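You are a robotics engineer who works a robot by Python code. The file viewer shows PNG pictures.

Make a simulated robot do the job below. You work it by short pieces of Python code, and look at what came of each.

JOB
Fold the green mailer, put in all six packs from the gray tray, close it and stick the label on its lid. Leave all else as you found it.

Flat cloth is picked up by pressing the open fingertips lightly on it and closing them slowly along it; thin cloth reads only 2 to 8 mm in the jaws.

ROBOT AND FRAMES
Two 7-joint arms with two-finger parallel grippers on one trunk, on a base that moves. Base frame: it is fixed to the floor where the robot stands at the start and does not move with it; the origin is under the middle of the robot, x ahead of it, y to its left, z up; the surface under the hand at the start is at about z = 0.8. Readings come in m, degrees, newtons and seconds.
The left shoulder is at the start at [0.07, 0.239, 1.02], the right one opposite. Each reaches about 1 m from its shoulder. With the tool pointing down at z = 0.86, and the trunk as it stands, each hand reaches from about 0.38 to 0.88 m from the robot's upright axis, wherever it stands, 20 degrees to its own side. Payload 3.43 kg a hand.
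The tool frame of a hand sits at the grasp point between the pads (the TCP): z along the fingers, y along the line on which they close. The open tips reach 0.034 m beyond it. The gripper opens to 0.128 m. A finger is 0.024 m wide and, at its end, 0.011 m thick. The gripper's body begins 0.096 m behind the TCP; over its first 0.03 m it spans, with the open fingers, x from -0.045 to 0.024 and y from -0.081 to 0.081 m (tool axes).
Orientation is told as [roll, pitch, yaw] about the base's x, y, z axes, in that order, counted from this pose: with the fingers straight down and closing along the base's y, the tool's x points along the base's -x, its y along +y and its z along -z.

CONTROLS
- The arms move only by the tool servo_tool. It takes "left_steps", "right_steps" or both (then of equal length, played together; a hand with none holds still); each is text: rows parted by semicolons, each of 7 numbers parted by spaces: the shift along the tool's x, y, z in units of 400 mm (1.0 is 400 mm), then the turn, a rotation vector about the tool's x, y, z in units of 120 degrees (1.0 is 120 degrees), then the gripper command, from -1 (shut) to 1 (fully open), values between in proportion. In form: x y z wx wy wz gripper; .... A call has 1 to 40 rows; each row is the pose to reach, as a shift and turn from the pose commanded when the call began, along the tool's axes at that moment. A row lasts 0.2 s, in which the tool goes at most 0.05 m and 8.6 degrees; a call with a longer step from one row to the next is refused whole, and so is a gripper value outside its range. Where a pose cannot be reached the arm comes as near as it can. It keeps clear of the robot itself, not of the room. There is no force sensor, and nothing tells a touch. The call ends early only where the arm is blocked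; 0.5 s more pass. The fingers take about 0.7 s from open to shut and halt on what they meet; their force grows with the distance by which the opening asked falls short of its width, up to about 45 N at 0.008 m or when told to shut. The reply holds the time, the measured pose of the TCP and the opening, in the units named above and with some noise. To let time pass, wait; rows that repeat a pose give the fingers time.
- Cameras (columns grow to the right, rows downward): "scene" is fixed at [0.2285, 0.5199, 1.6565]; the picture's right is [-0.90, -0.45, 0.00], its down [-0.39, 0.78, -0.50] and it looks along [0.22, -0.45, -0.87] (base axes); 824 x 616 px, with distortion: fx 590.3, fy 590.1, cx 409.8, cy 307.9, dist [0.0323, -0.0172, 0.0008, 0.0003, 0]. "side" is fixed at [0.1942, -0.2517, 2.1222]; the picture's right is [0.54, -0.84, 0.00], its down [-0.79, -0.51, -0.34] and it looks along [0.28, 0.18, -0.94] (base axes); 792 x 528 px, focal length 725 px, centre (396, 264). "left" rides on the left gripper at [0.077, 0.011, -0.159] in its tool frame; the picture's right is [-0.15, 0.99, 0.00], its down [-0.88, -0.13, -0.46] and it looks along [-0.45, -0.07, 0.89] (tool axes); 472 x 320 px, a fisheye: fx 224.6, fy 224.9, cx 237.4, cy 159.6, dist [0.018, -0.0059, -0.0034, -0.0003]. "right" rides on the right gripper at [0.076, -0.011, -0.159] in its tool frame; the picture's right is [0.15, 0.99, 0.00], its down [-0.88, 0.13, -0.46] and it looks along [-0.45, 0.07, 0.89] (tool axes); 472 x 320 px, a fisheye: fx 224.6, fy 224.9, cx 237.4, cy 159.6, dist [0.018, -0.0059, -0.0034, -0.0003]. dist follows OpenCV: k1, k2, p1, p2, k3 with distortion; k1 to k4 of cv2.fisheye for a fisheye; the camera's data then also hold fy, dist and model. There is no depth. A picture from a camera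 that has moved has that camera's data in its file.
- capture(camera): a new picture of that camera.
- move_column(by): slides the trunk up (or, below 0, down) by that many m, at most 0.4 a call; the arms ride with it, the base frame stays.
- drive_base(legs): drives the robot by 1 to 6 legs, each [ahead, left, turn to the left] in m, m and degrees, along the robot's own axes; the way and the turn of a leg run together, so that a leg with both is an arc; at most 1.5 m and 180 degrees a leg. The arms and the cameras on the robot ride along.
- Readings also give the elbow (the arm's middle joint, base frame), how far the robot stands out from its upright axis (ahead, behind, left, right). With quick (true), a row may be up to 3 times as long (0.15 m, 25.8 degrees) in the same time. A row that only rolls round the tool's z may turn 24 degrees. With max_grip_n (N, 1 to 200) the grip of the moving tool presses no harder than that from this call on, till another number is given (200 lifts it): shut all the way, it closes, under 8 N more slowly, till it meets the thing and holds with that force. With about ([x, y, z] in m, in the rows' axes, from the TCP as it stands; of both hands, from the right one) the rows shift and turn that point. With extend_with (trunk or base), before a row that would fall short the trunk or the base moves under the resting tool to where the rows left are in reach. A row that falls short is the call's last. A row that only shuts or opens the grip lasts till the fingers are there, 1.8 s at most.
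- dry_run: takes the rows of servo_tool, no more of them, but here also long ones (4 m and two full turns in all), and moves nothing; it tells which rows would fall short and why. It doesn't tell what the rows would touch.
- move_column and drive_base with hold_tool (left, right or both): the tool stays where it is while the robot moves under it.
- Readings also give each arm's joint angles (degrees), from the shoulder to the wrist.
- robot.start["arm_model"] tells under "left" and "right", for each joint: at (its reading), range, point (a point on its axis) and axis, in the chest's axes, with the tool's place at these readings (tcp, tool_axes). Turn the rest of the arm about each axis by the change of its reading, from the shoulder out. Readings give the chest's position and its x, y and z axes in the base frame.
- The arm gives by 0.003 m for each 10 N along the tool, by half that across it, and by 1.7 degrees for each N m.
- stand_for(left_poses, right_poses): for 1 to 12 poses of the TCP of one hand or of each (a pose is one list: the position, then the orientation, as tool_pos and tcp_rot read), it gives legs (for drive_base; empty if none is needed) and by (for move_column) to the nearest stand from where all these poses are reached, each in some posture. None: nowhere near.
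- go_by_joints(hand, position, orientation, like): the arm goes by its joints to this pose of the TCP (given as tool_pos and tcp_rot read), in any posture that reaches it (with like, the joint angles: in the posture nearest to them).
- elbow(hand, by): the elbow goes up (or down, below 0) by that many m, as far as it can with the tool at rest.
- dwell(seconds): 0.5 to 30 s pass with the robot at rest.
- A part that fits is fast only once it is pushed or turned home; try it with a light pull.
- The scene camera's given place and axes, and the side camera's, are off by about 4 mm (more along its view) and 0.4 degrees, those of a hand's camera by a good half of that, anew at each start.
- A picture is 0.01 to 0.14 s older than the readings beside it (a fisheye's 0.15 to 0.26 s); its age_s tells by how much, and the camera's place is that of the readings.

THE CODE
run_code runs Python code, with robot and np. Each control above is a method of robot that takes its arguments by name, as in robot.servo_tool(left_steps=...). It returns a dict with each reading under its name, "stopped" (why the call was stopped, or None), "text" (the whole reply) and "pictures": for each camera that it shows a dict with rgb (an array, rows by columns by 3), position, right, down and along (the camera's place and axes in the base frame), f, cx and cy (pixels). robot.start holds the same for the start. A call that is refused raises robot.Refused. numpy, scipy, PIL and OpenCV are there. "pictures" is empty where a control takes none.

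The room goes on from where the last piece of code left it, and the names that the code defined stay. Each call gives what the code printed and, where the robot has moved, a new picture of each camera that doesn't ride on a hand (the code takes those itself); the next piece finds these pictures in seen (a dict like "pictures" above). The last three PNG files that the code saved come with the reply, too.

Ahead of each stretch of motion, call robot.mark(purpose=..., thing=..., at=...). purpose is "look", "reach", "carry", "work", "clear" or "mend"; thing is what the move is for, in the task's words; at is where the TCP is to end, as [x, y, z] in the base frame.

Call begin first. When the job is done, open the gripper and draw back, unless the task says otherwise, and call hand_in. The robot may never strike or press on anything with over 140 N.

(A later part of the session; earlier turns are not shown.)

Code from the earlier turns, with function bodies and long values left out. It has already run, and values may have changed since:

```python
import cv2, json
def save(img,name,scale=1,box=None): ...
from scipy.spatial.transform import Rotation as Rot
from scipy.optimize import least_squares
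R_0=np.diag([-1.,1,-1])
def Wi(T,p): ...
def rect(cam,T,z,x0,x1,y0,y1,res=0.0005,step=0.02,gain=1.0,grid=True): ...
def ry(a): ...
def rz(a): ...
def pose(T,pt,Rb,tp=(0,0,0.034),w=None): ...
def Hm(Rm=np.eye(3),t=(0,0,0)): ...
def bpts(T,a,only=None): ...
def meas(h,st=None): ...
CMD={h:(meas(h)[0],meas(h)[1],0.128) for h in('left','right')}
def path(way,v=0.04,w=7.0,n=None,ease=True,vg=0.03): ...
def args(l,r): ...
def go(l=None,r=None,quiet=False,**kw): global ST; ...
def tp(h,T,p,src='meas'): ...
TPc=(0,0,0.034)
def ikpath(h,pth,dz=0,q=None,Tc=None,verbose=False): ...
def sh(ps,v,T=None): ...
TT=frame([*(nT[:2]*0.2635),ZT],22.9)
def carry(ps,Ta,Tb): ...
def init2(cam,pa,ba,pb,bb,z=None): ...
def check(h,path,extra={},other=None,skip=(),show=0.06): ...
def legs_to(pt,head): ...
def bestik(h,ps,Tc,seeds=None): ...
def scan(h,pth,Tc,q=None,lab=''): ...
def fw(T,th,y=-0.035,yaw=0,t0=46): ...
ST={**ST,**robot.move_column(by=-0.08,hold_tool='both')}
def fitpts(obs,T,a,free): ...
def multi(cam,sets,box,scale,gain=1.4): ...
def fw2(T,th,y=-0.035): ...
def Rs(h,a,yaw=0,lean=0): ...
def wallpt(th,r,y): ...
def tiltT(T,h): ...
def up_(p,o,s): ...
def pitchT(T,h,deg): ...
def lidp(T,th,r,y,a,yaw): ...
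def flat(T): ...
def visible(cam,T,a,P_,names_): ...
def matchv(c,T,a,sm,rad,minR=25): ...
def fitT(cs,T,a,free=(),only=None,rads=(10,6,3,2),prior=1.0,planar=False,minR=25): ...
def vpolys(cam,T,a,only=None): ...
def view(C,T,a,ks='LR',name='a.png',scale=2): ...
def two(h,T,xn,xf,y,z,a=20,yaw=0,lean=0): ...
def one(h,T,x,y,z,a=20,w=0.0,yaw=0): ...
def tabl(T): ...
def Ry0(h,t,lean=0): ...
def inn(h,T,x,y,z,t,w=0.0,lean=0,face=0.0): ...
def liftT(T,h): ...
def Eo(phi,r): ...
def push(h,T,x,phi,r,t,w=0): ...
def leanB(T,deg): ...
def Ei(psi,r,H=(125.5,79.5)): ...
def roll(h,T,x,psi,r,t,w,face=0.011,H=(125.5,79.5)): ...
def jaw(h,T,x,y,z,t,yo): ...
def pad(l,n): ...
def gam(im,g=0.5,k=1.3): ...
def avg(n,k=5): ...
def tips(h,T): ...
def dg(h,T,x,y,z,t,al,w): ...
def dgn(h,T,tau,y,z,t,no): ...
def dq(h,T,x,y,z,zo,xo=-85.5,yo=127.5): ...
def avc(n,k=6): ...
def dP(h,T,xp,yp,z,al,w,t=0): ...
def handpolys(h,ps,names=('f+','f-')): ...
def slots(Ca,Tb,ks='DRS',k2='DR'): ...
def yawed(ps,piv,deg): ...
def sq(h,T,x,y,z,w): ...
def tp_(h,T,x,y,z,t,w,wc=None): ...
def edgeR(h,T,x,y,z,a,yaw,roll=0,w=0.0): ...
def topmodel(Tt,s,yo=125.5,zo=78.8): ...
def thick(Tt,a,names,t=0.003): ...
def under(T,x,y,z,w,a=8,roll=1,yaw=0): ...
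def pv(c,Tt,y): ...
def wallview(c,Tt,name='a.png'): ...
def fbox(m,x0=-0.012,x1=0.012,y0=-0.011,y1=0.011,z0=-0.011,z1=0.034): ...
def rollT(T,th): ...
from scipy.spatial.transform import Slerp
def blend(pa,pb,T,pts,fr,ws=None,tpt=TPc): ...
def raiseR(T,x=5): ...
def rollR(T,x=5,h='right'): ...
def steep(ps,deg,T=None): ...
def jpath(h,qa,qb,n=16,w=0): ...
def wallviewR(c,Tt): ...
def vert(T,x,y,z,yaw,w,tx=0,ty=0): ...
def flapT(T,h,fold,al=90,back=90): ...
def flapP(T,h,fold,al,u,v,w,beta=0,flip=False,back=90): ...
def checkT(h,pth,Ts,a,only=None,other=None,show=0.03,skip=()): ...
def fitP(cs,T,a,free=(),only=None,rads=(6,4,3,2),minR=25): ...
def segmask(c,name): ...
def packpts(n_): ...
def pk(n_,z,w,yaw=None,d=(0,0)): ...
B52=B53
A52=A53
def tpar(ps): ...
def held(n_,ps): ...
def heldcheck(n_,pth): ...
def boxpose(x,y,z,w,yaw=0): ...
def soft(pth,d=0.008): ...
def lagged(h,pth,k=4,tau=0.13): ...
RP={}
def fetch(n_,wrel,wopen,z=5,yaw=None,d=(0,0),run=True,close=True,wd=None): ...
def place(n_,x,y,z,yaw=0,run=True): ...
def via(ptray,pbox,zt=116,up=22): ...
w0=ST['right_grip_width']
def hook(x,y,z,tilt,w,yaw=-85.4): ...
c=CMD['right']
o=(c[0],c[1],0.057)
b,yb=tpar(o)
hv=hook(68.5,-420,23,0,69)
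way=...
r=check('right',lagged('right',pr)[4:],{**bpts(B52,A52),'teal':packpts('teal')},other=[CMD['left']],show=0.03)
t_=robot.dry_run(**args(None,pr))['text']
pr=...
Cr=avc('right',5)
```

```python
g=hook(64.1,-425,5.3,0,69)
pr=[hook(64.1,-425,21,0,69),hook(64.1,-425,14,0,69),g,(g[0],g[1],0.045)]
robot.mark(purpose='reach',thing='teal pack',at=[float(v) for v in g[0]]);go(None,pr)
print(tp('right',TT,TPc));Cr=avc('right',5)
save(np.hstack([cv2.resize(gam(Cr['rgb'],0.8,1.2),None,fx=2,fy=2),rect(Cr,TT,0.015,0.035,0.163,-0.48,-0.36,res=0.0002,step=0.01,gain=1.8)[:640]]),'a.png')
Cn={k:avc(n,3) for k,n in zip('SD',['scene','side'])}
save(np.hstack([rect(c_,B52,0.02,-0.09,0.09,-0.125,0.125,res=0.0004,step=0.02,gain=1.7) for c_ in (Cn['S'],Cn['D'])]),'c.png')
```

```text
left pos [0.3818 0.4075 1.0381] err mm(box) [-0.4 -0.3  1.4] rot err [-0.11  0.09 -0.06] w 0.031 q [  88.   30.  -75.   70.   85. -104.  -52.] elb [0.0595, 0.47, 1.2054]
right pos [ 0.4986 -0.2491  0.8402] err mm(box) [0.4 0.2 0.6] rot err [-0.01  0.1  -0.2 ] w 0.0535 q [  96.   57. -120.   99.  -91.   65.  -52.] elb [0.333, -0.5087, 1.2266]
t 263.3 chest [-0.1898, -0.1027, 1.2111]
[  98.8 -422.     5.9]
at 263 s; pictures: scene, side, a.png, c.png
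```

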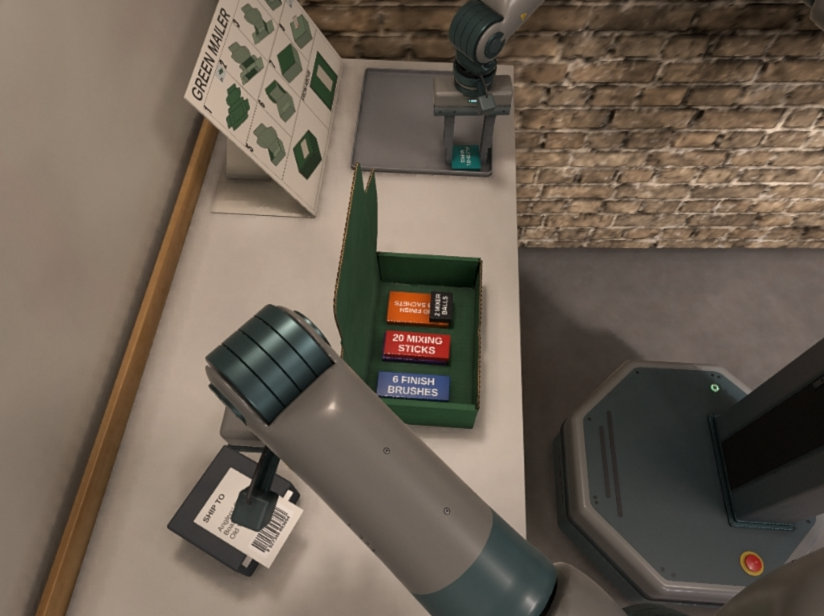

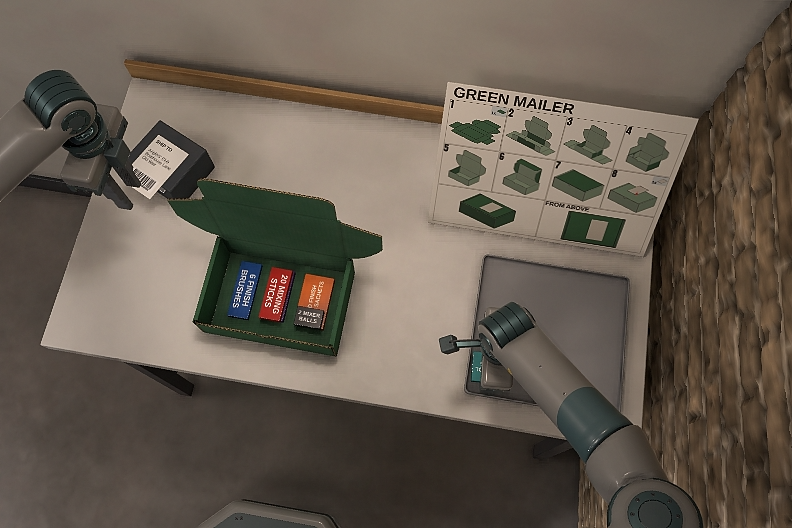

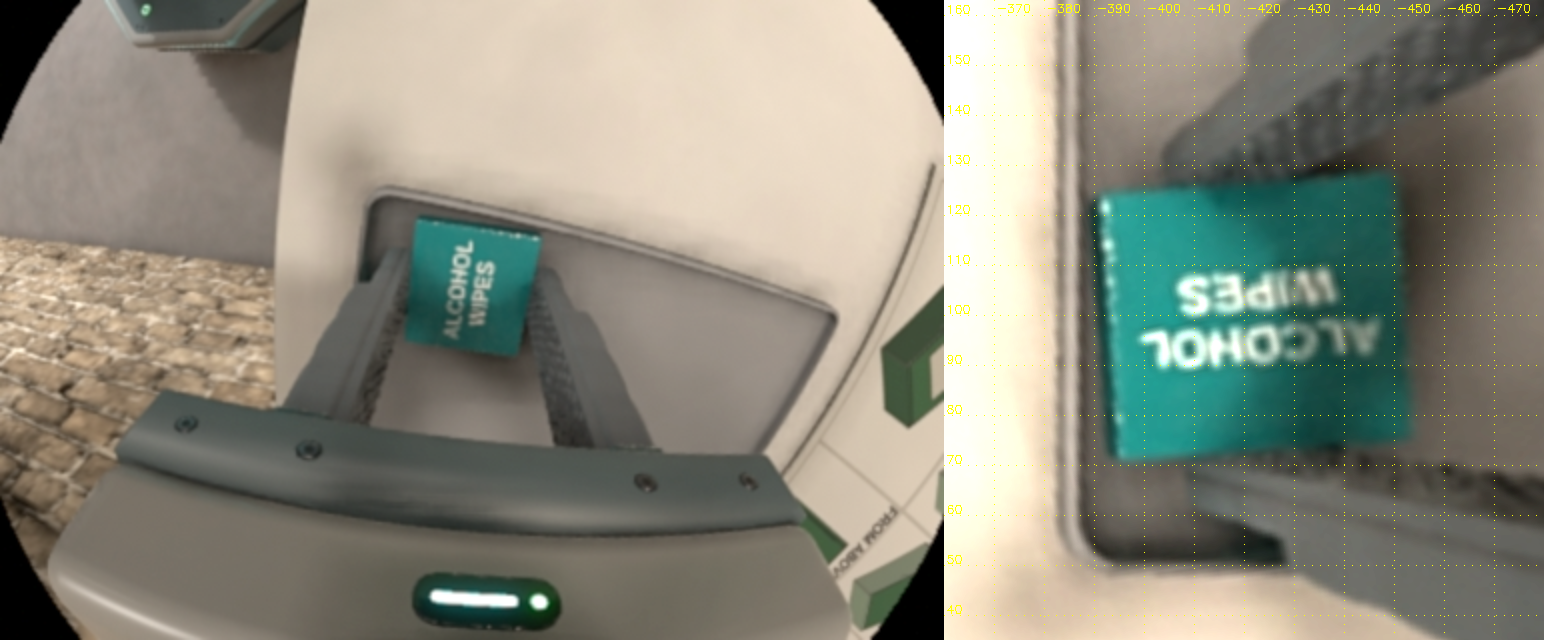

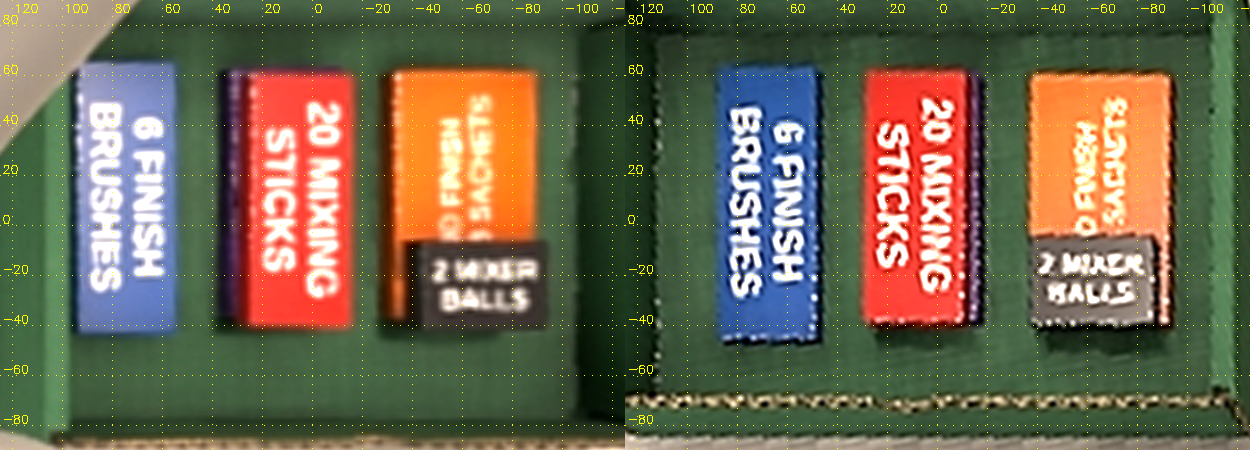

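```python
pb=vert(B52,29-1.2,-64-1,16.5-0.6,0,CMD['right'][2]*1000,tx=2)
way=via(CMD['right'],vert(B52,29-1.2,-65,16,0,45),zt=120,up=24);b,yb=tpar(pb)
way[-4]=vert(B52,12,-104,122,-3,45,tx=1);way[-3]=vert(B52,22,-66,96,0,45,tx=2);way[-2]=vert(B52,27.8,-65,46,0,45,tx=2);way[-1]=pb;way[3]=vert(TT,135,-270,118,-28,45)
pr=soft(path(way,v=0.045,w=8.2));lg=lagged('right',pr)
r=check('right',lg[4:],bpts(B52,A52),other=[CMD['left']],show=0.03);heldcheck('teal',lg)
t_=robot.dry_run(**args(None,pr))['text'];print(len(pr),t_)
if min(v[0] for k,v in r.items() if k not in('table','tray','base'))>0.008:
    robot.mark(purpose='carry',thing='teal pack into the green mailer',at=[float(v) for v in pb[0]]);go(None,pr);print('in box',tp('right',B52,TPc))
    Cr=avc('right',3);save(multi(Cr,[vpolys(Cr,B52,A52)],(0,0,472,320),2),'b.png')
```

```text
right {'table': (0.0179, '', 71), 'tray': (0.0074, 'f-', 0), 'base': (0.0157, 'f-', 71), 'lid': (0.018, 'wrist', 66), 'tuck': (0.0193, 'wrist', 58), 'feR': (0.0285, 'f-u', 62), 'beR': (0.0186, 'f-u', 59), 'flR': (0.018, 'wrist', 69), 'oR': (0.0203, 'f-u', 58), 'sR': (0.0138, 'f-u', 58), 'iR': (0.0138, 'f-u', 58)}
pack to box 0.0151 55
17 every row is in reach
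left pos [0.3824 0.4089 1.037 ] err mm(box) [0.6 0.9 0.3] rot err [-0.21  0.09 -0.06] w 0.031 q [  88.   30.  -75.   70.   85. -104.  -52.] elb [0.0602, 0.4667, 1.2056]
right pos [0.446  0.0944 0.8542] err mm(box) [1.8 1.6 1.8] rot err [-0.01  0.2  -0.09] w 0.0535 q [  92.   18. -112.   83.  -87.   68. -114.] elb [0.3847, -0.226, 1.2124]
t 267.1 chest [-0.1903, -0.0994, 1.2086]
in box [ 29.6 -63.5  17.7]
at 267 s; pictures: scene, side, b.png
```

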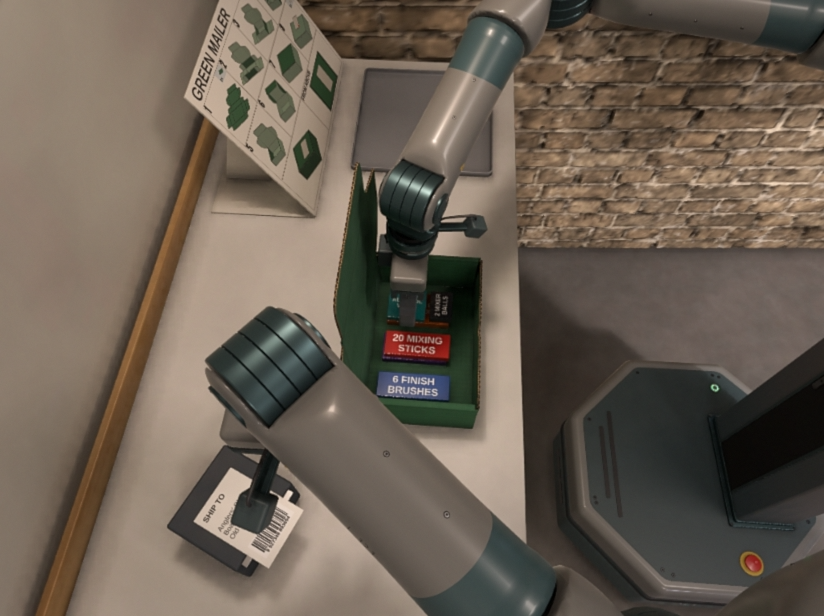

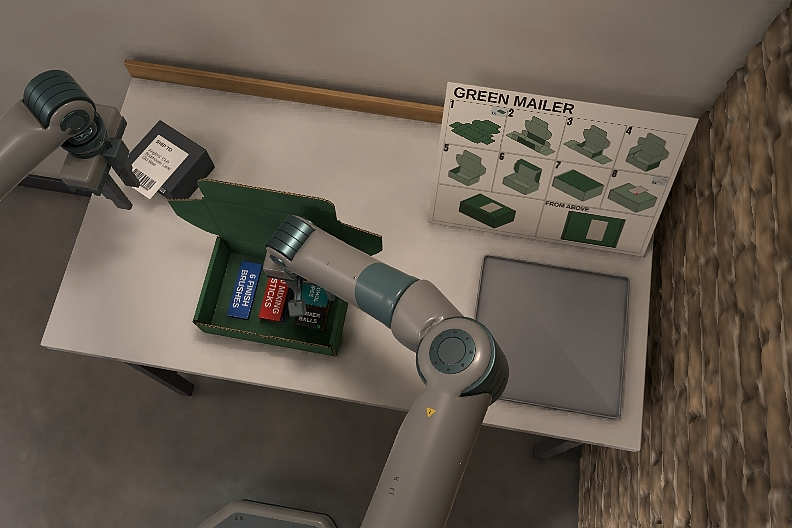

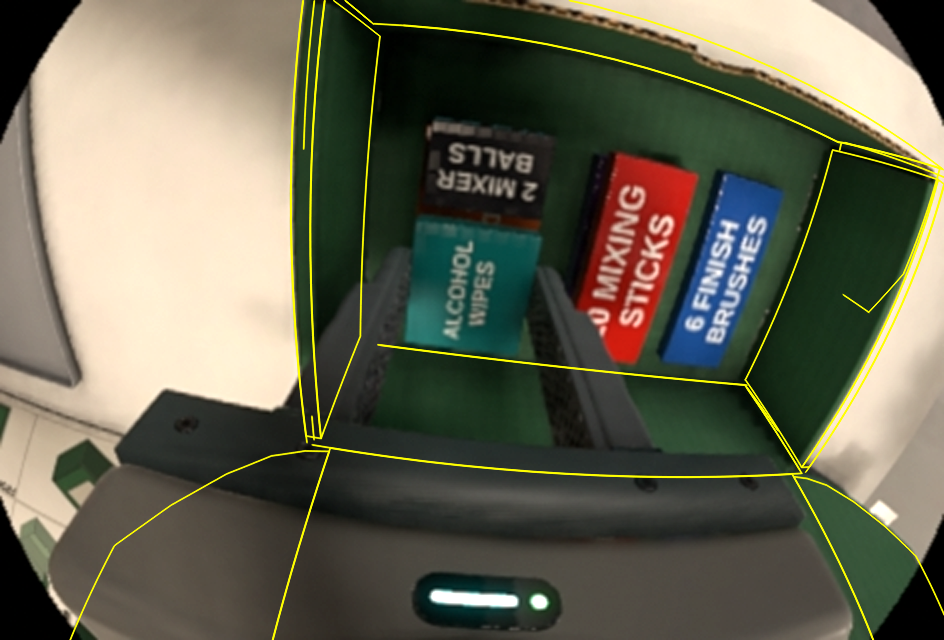

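```python
Cn={k:avc(n,3) for k,n in zip('SDLR',['scene','side','left','right'])}
B54,A54=fitP([Cn[k] for k in 'SDLR'],B52,{**A52,'front':90},free=('front','back','lid'),rads=(4,3,2))
T=B54;bk=A54['back'];al0=180-bk-A54['lid']
U,V=110,47
def fp(h,fold,al,u=None,v=None,w=0,back=None,T_=None,beta=0): return flapP(T if T_ is None else T_,h,fold,al,U if u is None else u,V if v is None else v,w,beta,h=='right',bk if back is None else back)
c=CMD['right'];o=(c[0],c[1],0.061);hvR=fp('right',0,al0,152,V,32)
way=[o,vert(T,27,-64.5,48,0,61,tx=2),vert(T,8,-68,112,-10,56,tx=1),vert(T,-8,-125,178,-38,46),vert(T,26,-172,232,-68,36),vert(T,80,-164,240,-88,32),hvR]
pr=[o]+path(way,v=0.045,w=8.2)
hvL=fp('left',0,al0,U+2,92,30);pl=pad([CMD['left']]*(len(pr)-4)+path([CMD['left'],hvL],n=4),len(pr))
r=check('right',lagged('right',pr)[4:],bpts(T,A54),other=[hvL],show=0.03);check('left',pl,bpts(T,A54),show=0.03)
def foldseq(h,T_=None): return [fp(h,f,al0,T_=T_) for f in (0,20,40,60,80,96)]+[fp(h,96,89.5,back=90.5,T_=T_)]+[fp(h,96,a_,back=90.5,T_=T_) for a_ in (80,70,60,50,41)]
print(len(pr),robot.dry_run(**args(pl+foldseq('left'),pr+foldseq('right')))['text'])
for h_,p0 in(('left',pl),('right',pr)):
    q=ikpath(h_,p0);ikpath(h_,path(foldseq(h_)),q=q)
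fl,fr=path(foldseq('left'),n=30),path(foldseq('right'),n=30);check('left',fl,other=fr,show=0.1)
view(Cn,T,A54,'LR','b.png')
```

```text
fitP [0.  0.8 0. ] {'front': 89.9, 'back': 88.4, 'lid': -0.4} [163, 229, 64, 65] 0.54 (array([156.2, -20.6,   2.2]), -0.5)
right {'table': (0.0195, '', 0), 'base': (0.0173, 'f+', 0), 'lid': (0.0181, 'wrist', 0), 'tuck': (0.0128, 'body', 28), 'feR': (0.021, 'f-u', 0), 'beR': (0.0103, 'f-u', 0), 'flR': (0.0167, 'f+', 55), 'oR': (0.0123, 'f-u', 0), 'sR': (0.0058, 'f-u', 0), 'iR': (0.0058, 'f-u', 0)}
left {'flL': (0.0189, 'f-', 14)}
15 right hand would fall short: row 21, 22, 23, 24, 25, 26, 27 (row 21: joint 7 at its end (1 is at the shoulder); short by 0.005 m and 122.0 degrees; another posture of the arm reaches the last pose; with extend_with the robot looks for a place from which the rows are in reach)
left dz 0 err 0.0 margins [ 82.  49.  72.  67.  80.  11. 120.] elbow zmin 1.199 last q [  87.   26.  -75.   69.   84. -103.  -49.]
left dz 0 err 0.0 margins [83. 44. 60. 11. 80.  9. 75.] elbow zmin 1.073 last q [ 69.  33. -87. 133.  21. -99.  97.]
right dz 0 err 0.0 margins [58. 40. 34. 49. 77. 30. 57.] elbow zmin 1.208 last q [ 109.   21. -113.   67.  -66.   85.  -48.]
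right dz 0 err 0.0 margins [47. 41. 13. 11. 14. 34. 33.] elbow zmin 1.312 last q [ 108.   20. -134.  133. -150.   79.  139.]
left {'other': (0.0544, 'body', 19)}
at 267 s; pictures: scene, side, b.png
```

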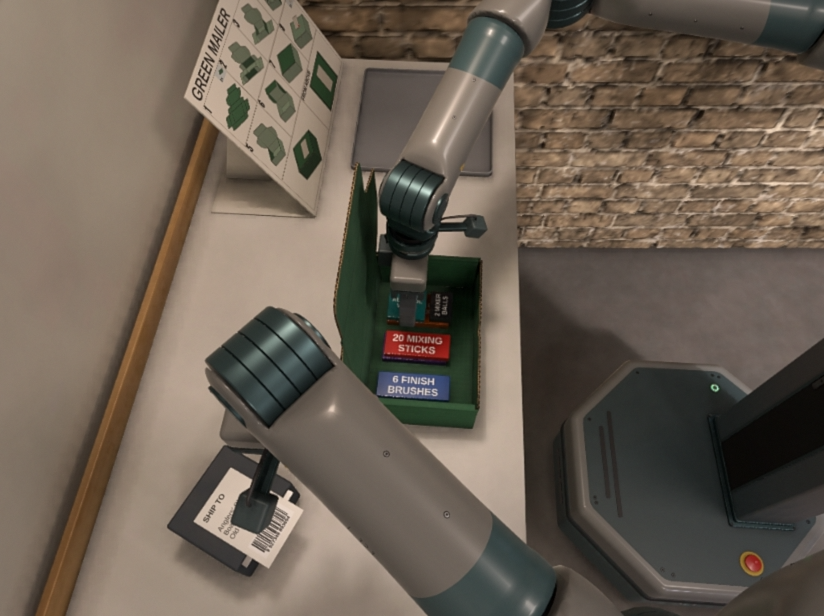

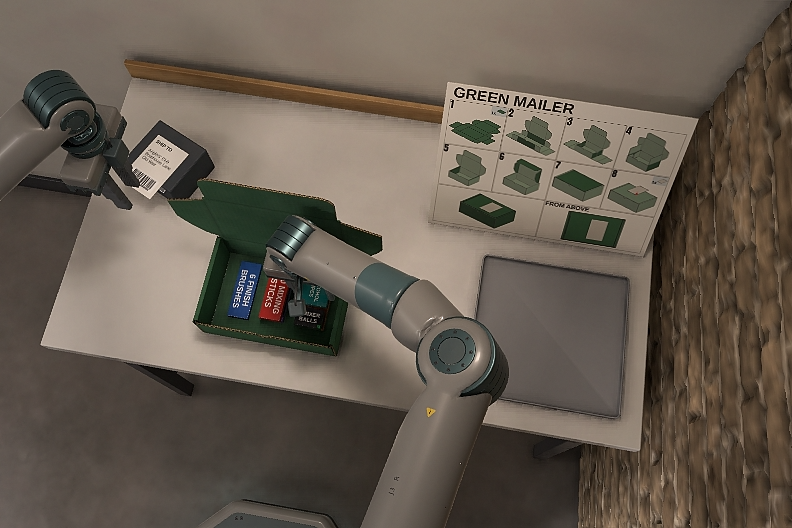

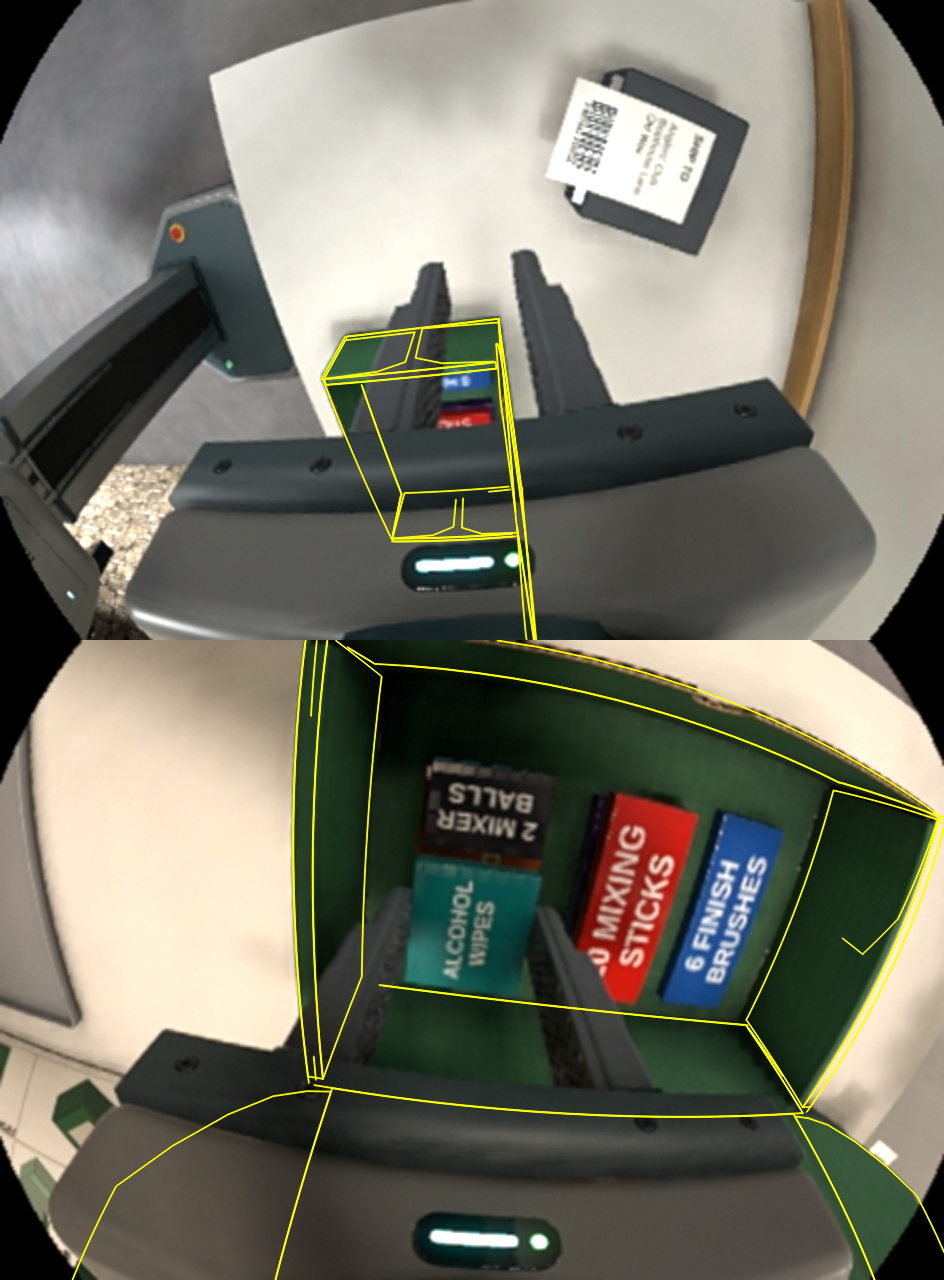

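```python
LAB={k:avc(n,8) for k,n in zip('SDL',['scene','side','left'])}
way=[o,vert(T,27,-64.5,48,0,61,tx=2),vert(T,5,-67,112,-9,56,tx=1),vert(T,-16,-125,180,-37,46),vert(T,22,-172,234,-67,36),vert(T,80,-164,240,-88,32),hvR]
pr=[o]+path(way,v=0.045,w=8.2);pl=pad([CMD['left']]*(len(pr)-4)+path([CMD['left'],hvL],n=4),len(pr))
r=check('right',lagged('right',pr)[4:],bpts(T,A54),other=[hvL],show=0.03)
print(robot.dry_run(**args(pl,pr))['text'])
robot.mark(purpose='reach',thing="green mailer, the lid's side flaps (after letting go of the teal pack)",at=[float(v) for v in hvR[0]]);go(pl,pr,max_grip_n=200)
Ca={k:avc(n,4) for k,n in zip('SDLR',['scene','side','left','right'])}
B55,A55=fitP([Ca[k] for k in 'SDLR'],B54,A54,free=('front','back','lid'),rads=(4,3,2))
view(Ca,B55,A55,'LR','b.png')
print(robot.dry_run(**args(foldseq('left'),foldseq('right')))['text'])
```

```text
right {'table': (0.0195, '', 0), 'base': (0.0173, 'f+', 0), 'lid': (0.0181, 'wrist', 0), 'tuck': (0.0191, 'wrist', 3), 'feR': (0.0211, 'f-u', 0), 'beR': (0.0103, 'f-u', 0), 'flR': (0.0167, 'f+', 55), 'oR': (0.0123, 'f-u', 0), 'sR': (0.0058, 'f-u', 0), 'iR': (0.0058, 'f-u', 0)}
every row is in reach
left pos [0.4005 0.3705 1.0289] err mm(box) [2.6 1.  2.2] rot err [-0.2  -0.04 -0.21] w 0.031 q [  88.   26.  -75.   70.   84. -104.  -48.] elb [0.0816, 0.4516, 1.1994]
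right pos [0.5401 0.0276 1.0644] err mm(box) [-0.5  0.6 -2.3] rot err [-0.19 -0.14 -0.11] w 0.032 q [ 109.   22. -112.   69.  -67.   85.  -47.] elb [0.3742, -0.2635, 1.3314]
t 271.7 chest [-0.1899, -0.0998, 1.2086]
fitP [ 0.4 -0.8  0.1] {'front': 90.0, 'back': 89.1, 'lid': -1.2} [154, 245, 94, 64] 0.44 (array([156.6, -21.4,   2.2]), -0.4)
every row is in reach
at 272 s; pictures: scene, side, b.png
```

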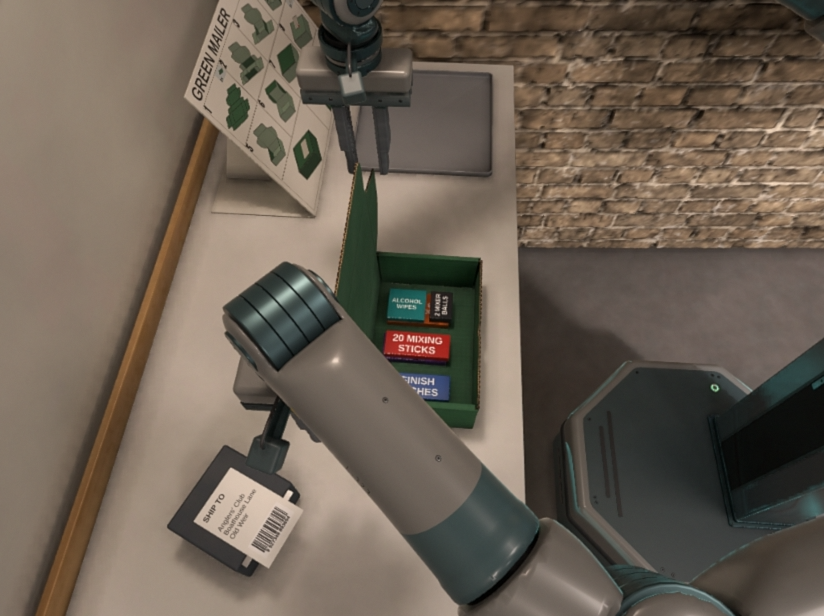

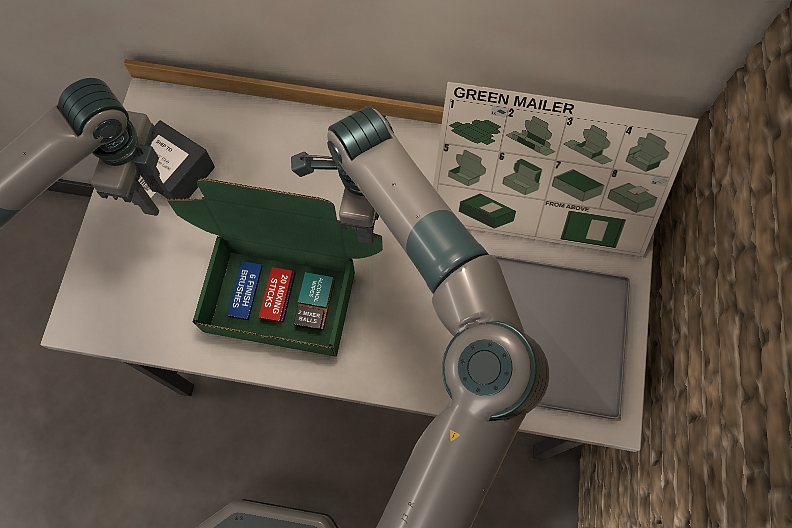

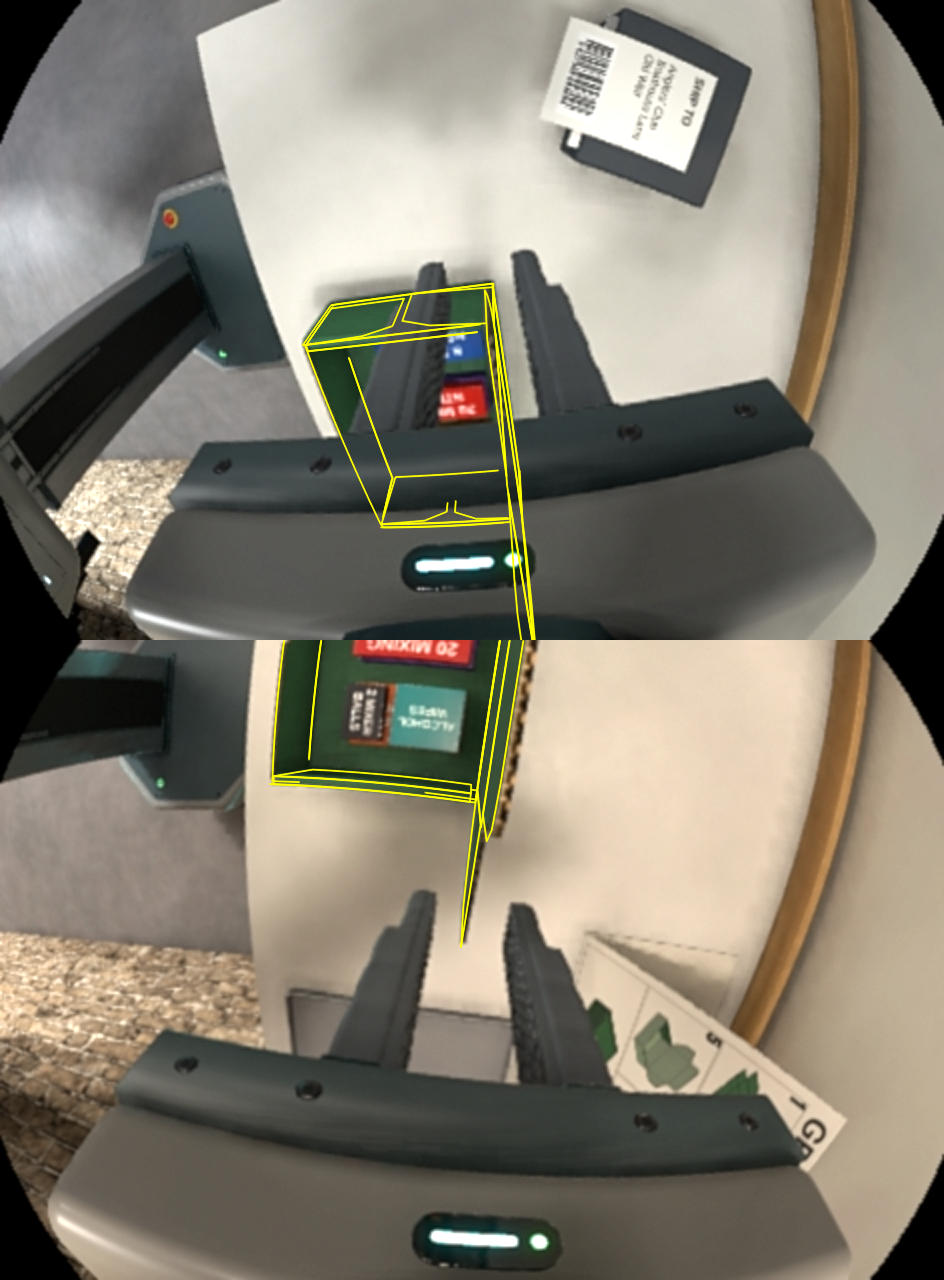

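```python
T=B55;bk=88.8;al0=92.1;LAB['L2']=Ca['L']
DL=np.array([-0.0015,-0.0005,-0.0015]);DR=np.array([0.0012,-0.0005,0.0012])
def fq(h,*a,**k): return sh(fp(h,*a,**k),DL if h=='left' else DR,T)
gl,gr=fq('left',0,al0,w=24),fq('right',0,al0,w=24)
pl=path([CMD['left'],gl],n=3)+[(gl[0],gl[1],0.0)];pr=path([CMD['right'],gr],n=3)+[(gr[0],gr[1],0.0)]
robot.mark(purpose='reach',thing="green mailer, the lid's side flaps",at=[float(v) for v in gr[0]]);go(pl,pr)
Ca={k:avc(n,3) for k,n in zip('SDLR',['scene','side','left','right'])}
B56,A56=fitP([Ca[k] for k in 'SDLR'],B55,A55,free=('back','lid'),rads=(4,3,2))
view(Ca,B56,A56,'LR','b.png')
for h_ in('left','right'): print(tp(h_,flapT(B56,h_,0,180-A56['back']-A56['lid'],A56['back']),TPc))
```

```text
left pos [0.4148 0.3253 1.0247] err mm(box) [ 0.1 -0.2  1.5] rot err [-0.   0.  -0.3] w 0.0015 q [  87.   22.  -74.   69.   84. -104.  -44.] elb [0.0984, 0.4273, 1.1952]
right pos [0.5428 0.027  1.0261] err mm(box) [1.5 0.3 0.2] rot err [-0.3  -0.02 -0.3 ] w 0.0017 q [ 107.   22. -114.   70.  -68.   81.  -47.] elb [0.3785, -0.2634, 1.3146]
t 273.1 chest [-0.1895, -0.1003, 1.2071]
fitP [-2.7 -2.4  1.1] {'back': 87.9, 'lid': 0.2} [121, 244, 58, 61] 0.43 (array([153.9, -23.8,   2.2]), 0.7)
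[110.1  47.   -3.6]
[111.5 -46.8  -1.5]
at 273 s; pictures: scene, side, b.png
```

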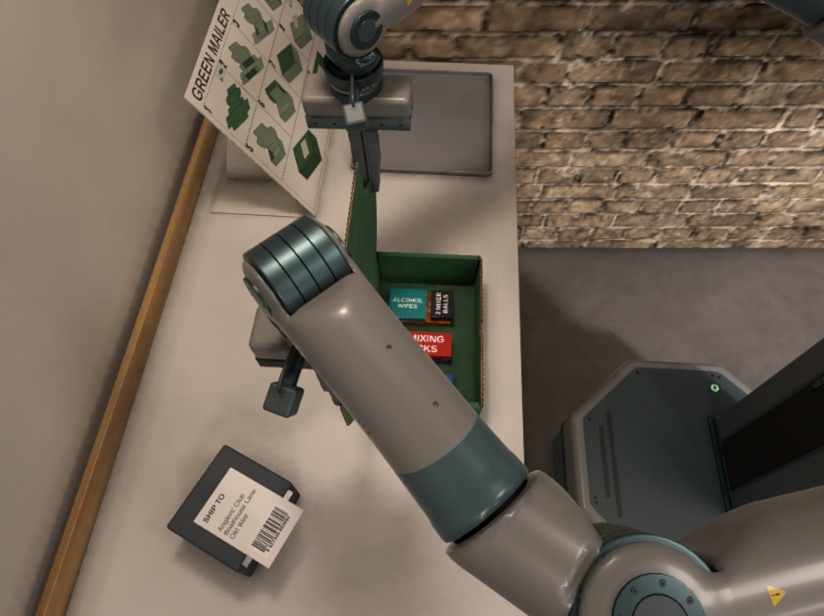

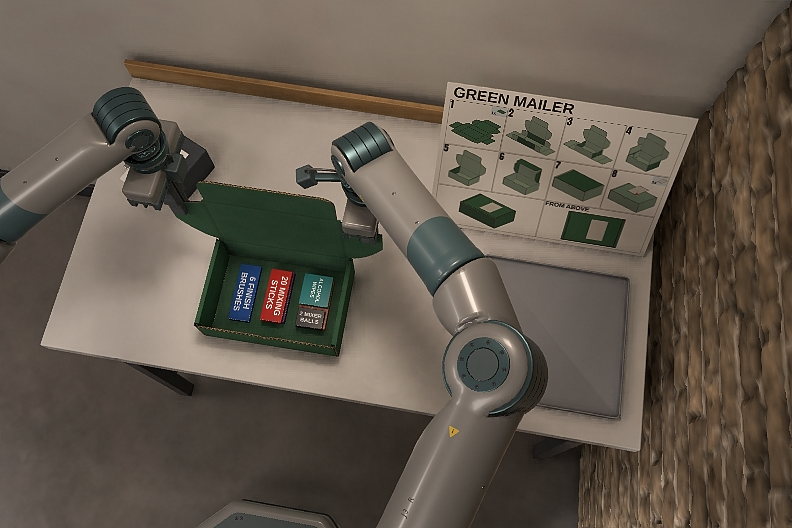

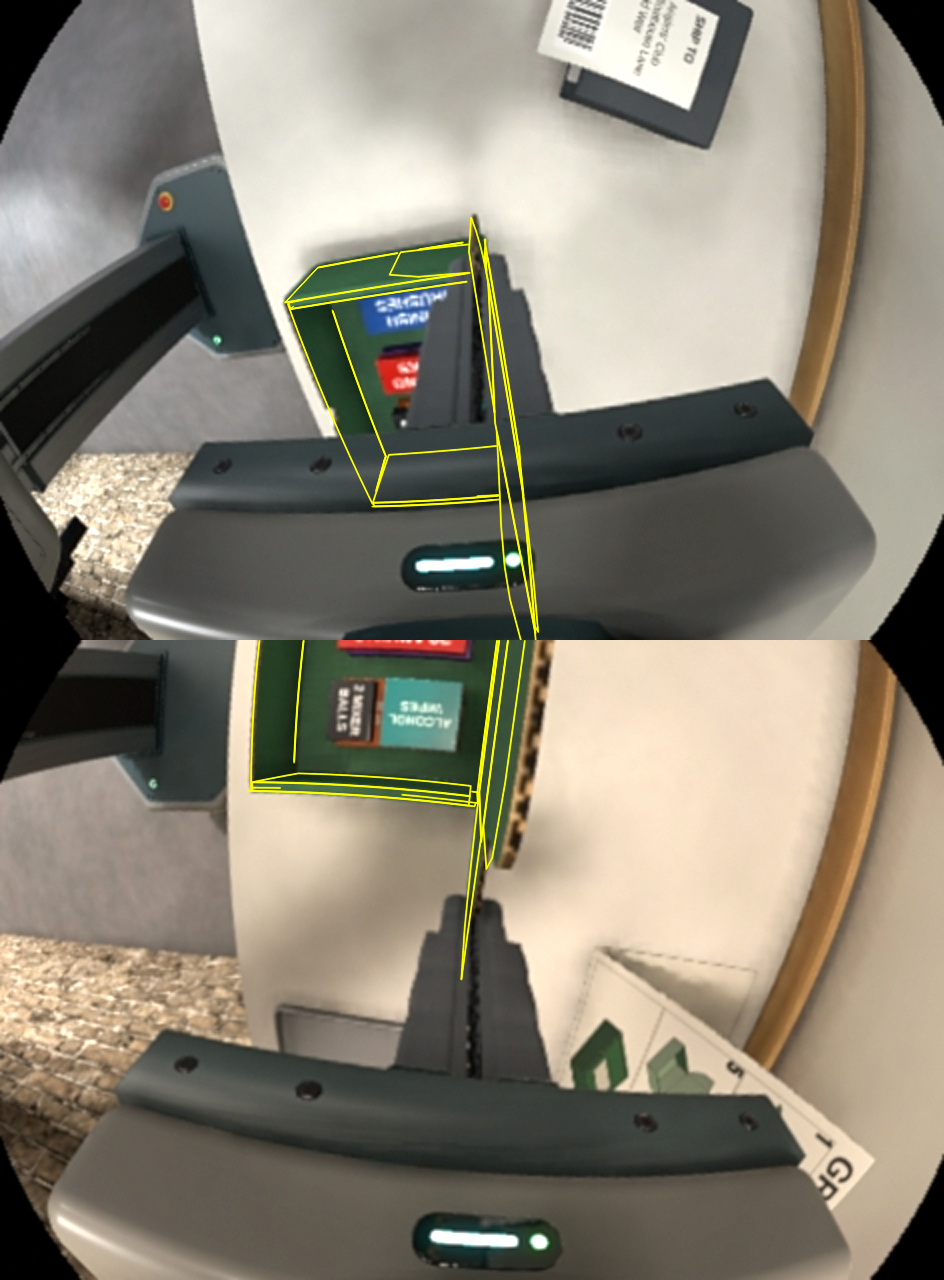

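```python
def offs(T_): return [Wi(flapT(T_,h_,0,al0,bk),meas(h_)[0]+meas(h_)[1]@np.array(TPc))*1000 for h_ in('left','right')]
s=least_squares(lambda x:(lambda o_:[o_[0][2],o_[1][2],o_[0][1]+o_[1][1]])(offs(B56@Hm(rz(x[2]),(x[0]/1000,x[1]/1000,0)))),np.zeros(3));x=s.x
B57=B56@Hm(rz(x[2]),(x[0]/1000,x[1]/1000,0));print(np.round(x,2),np.round(offs(B57),1),tabl(B57));T=B57
G0={h_:(meas(h_)[0],CMD[h_][1],0.0) for h_ in('left','right')};E0={h_:CMD[h_][0]-meas(h_)[0] for h_ in G0};F0={h_:flapT(T,h_,0,al0,bk) for h_ in G0}
def fc(h,fold,al,back=None):
    p_=carry(G0[h],F0[h],flapT(T,h,fold,al,bk if back is None else back));return (p_[0]+E0[h],p_[1],0.0)
fs=np.r_[3,np.linspace(8,93,13),96]
pl=[fc('left',f,al0) for f in fs];pr=[fc('right',f,al0) for f in fs]
print(robot.dry_run(**args(pl,pr))['text'])
robot.mark(purpose='work',thing="green mailer: fold the lid's side flaps in",at=[float(v) for v in pr[-1][0]]);go(pl,pr)
Ca={k:avc(n,3) for k,n in zip('SDLR',['scene','side','left','right'])}
A57={**A56,'back':bk,'lid':180-bk-al0,'flL':96,'flR':96}
B58,A58=fitP([Ca[k] for k in 'SDLR'],B57,A57,free=('back','lid'),rads=(5,3,2))
view(Ca,B58,A58,'LR','b.png')
```

```text
[ 3.28  0.64 -0.37] [[110.   46.9   0. ]
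 [111.4 -46.9   0. ]] (array([157.2, -23.1,   2.2]), 0.3)
every row is in reach
left pos [0.3923 0.2595 1.0272] err mm(box) [ 0.  -0.1  2.3] rot err [-0.07 -0.13 -0.2 ] w 0.0015 q [  89.   22.  -80.   80.   89. -101.   64.] elb [0.1046, 0.4232, 1.2051]
right pos [0.4803 0.0579 1.0274] err mm(box) [ 2.6  1.8 -0.2] rot err [-0.05  0.14  0.11] w 0.0017 q [ 115.   18. -126.   80.  -58.   71.   55.] elb [0.3597, -0.238, 1.3694]
t 276.8 chest [-0.1909, -0.0996, 1.2095]
fitP [-1.7 -0.7  0.4] {'back': 85.5, 'lid': 3.0} [100, 178, 143, 181] 0.62 (array([155.4, -23.9,   2.2]), 0.8)
at 277 s; pictures: scene, side, b.png
```

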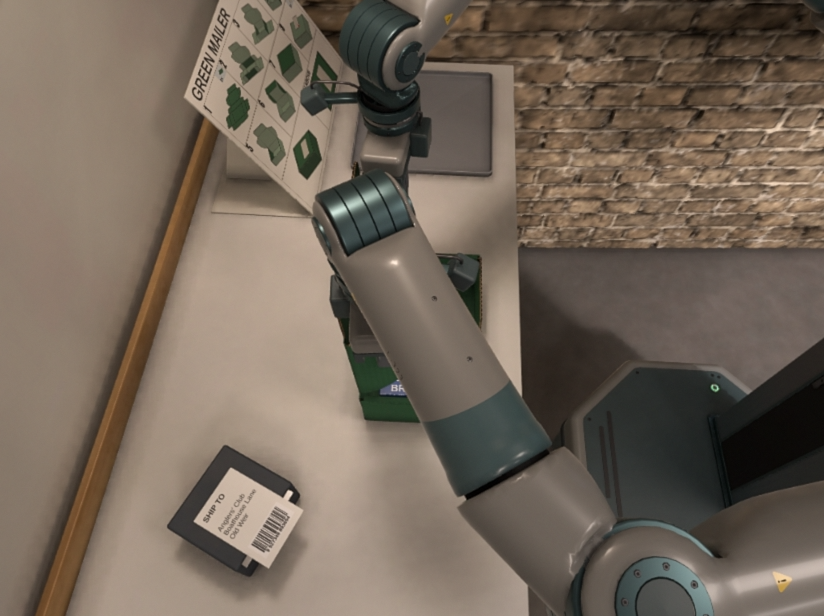

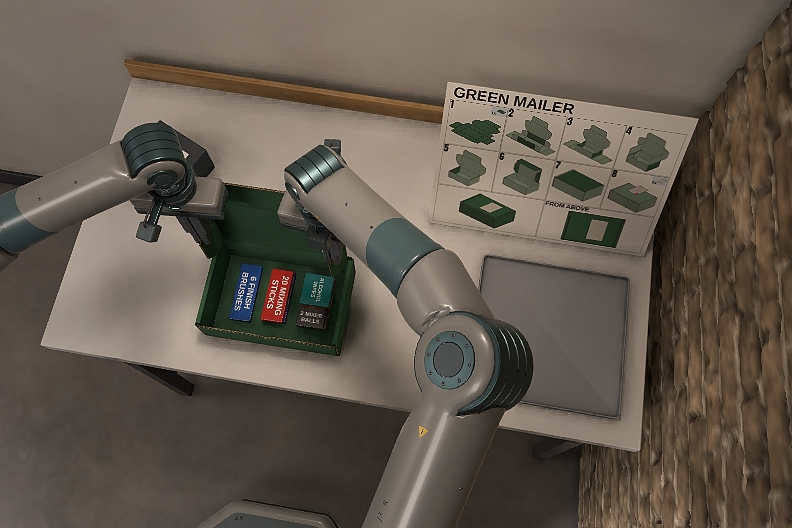

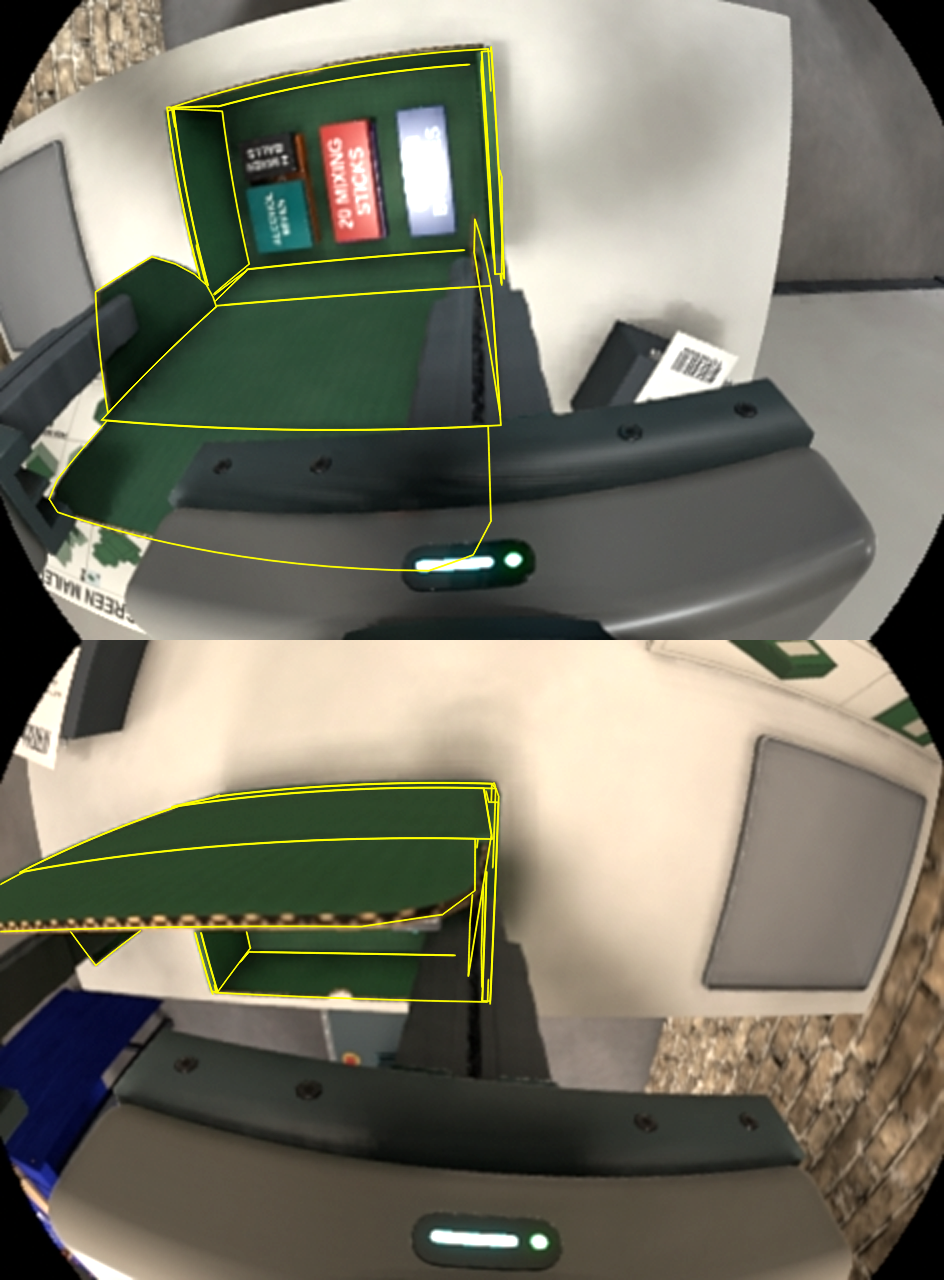

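```python
sw=[(90.5,89.6),(85,90.3),(79,90.3),(73,90.3),(68,90.3)]
pl=[fc('left',96,a_,b_) for a_,b_ in sw];pr=[fc('right',96,a_,b_) for a_,b_ in sw]
robot.mark(purpose='work',thing="green mailer: swing the lid down, side flaps inside the walls",at=[float(v) for v in fc('right',96,41,90.3)[0]]);go(pl,pr)
def rerr(h): return np.degrees(np.linalg.norm(Rot.from_matrix(meas(h)[1]@CMD[h][1].T).as_rotvec())),np.linalg.norm(meas(h)[0]-CMD[h][0])*1000
print(rerr('left'),rerr('right'))
Ca={k:avc(n,3) for k,n in zip('SDLR',['scene','side','left','right'])}
B59,A59=fitP([Ca[k] for k in 'SDLR'],B58,{**A58,'back':89.5,'lid':22.5},free=('back','lid'),rads=(5,3,2))
view(Ca,B59,A59,'LR','b.png')
```

```text
left pos [0.339  0.2365 0.998 ] err mm(box) [-0.1 -0.2  2.6] rot err [ 0.09  0.19 -0.36] w 0.0015 q [ 87.  31. -84. 113.  67. -92.  86.] elb [0.0518, 0.4721, 1.193]
right pos [0.4248 0.0345 0.9979] err mm(box) [ 0.8  2.  -0.1] rot err [-0.09  0.07 -0.01] w 0.0017 q [ 118.   26. -125.  114. -100.   58.   97.] elb [0.3572, -0.3025, 1.3727]
t 278.4 chest [-0.1894, -0.1, 1.2105]
(np.float64(0.41927623991062146), np.float64(2.6568359356011486)) (np.float64(0.12013872008575377), np.float64(2.1951754765329636))
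fitP [2.1 1.7 0.1] {'back': 89.6, 'lid': 22.1} [222, 239, 186, 158] 0.38 (array([157.5, -22.1,   2.2]), 0.9)
at 278 s; pictures: scene, side, b.png
```

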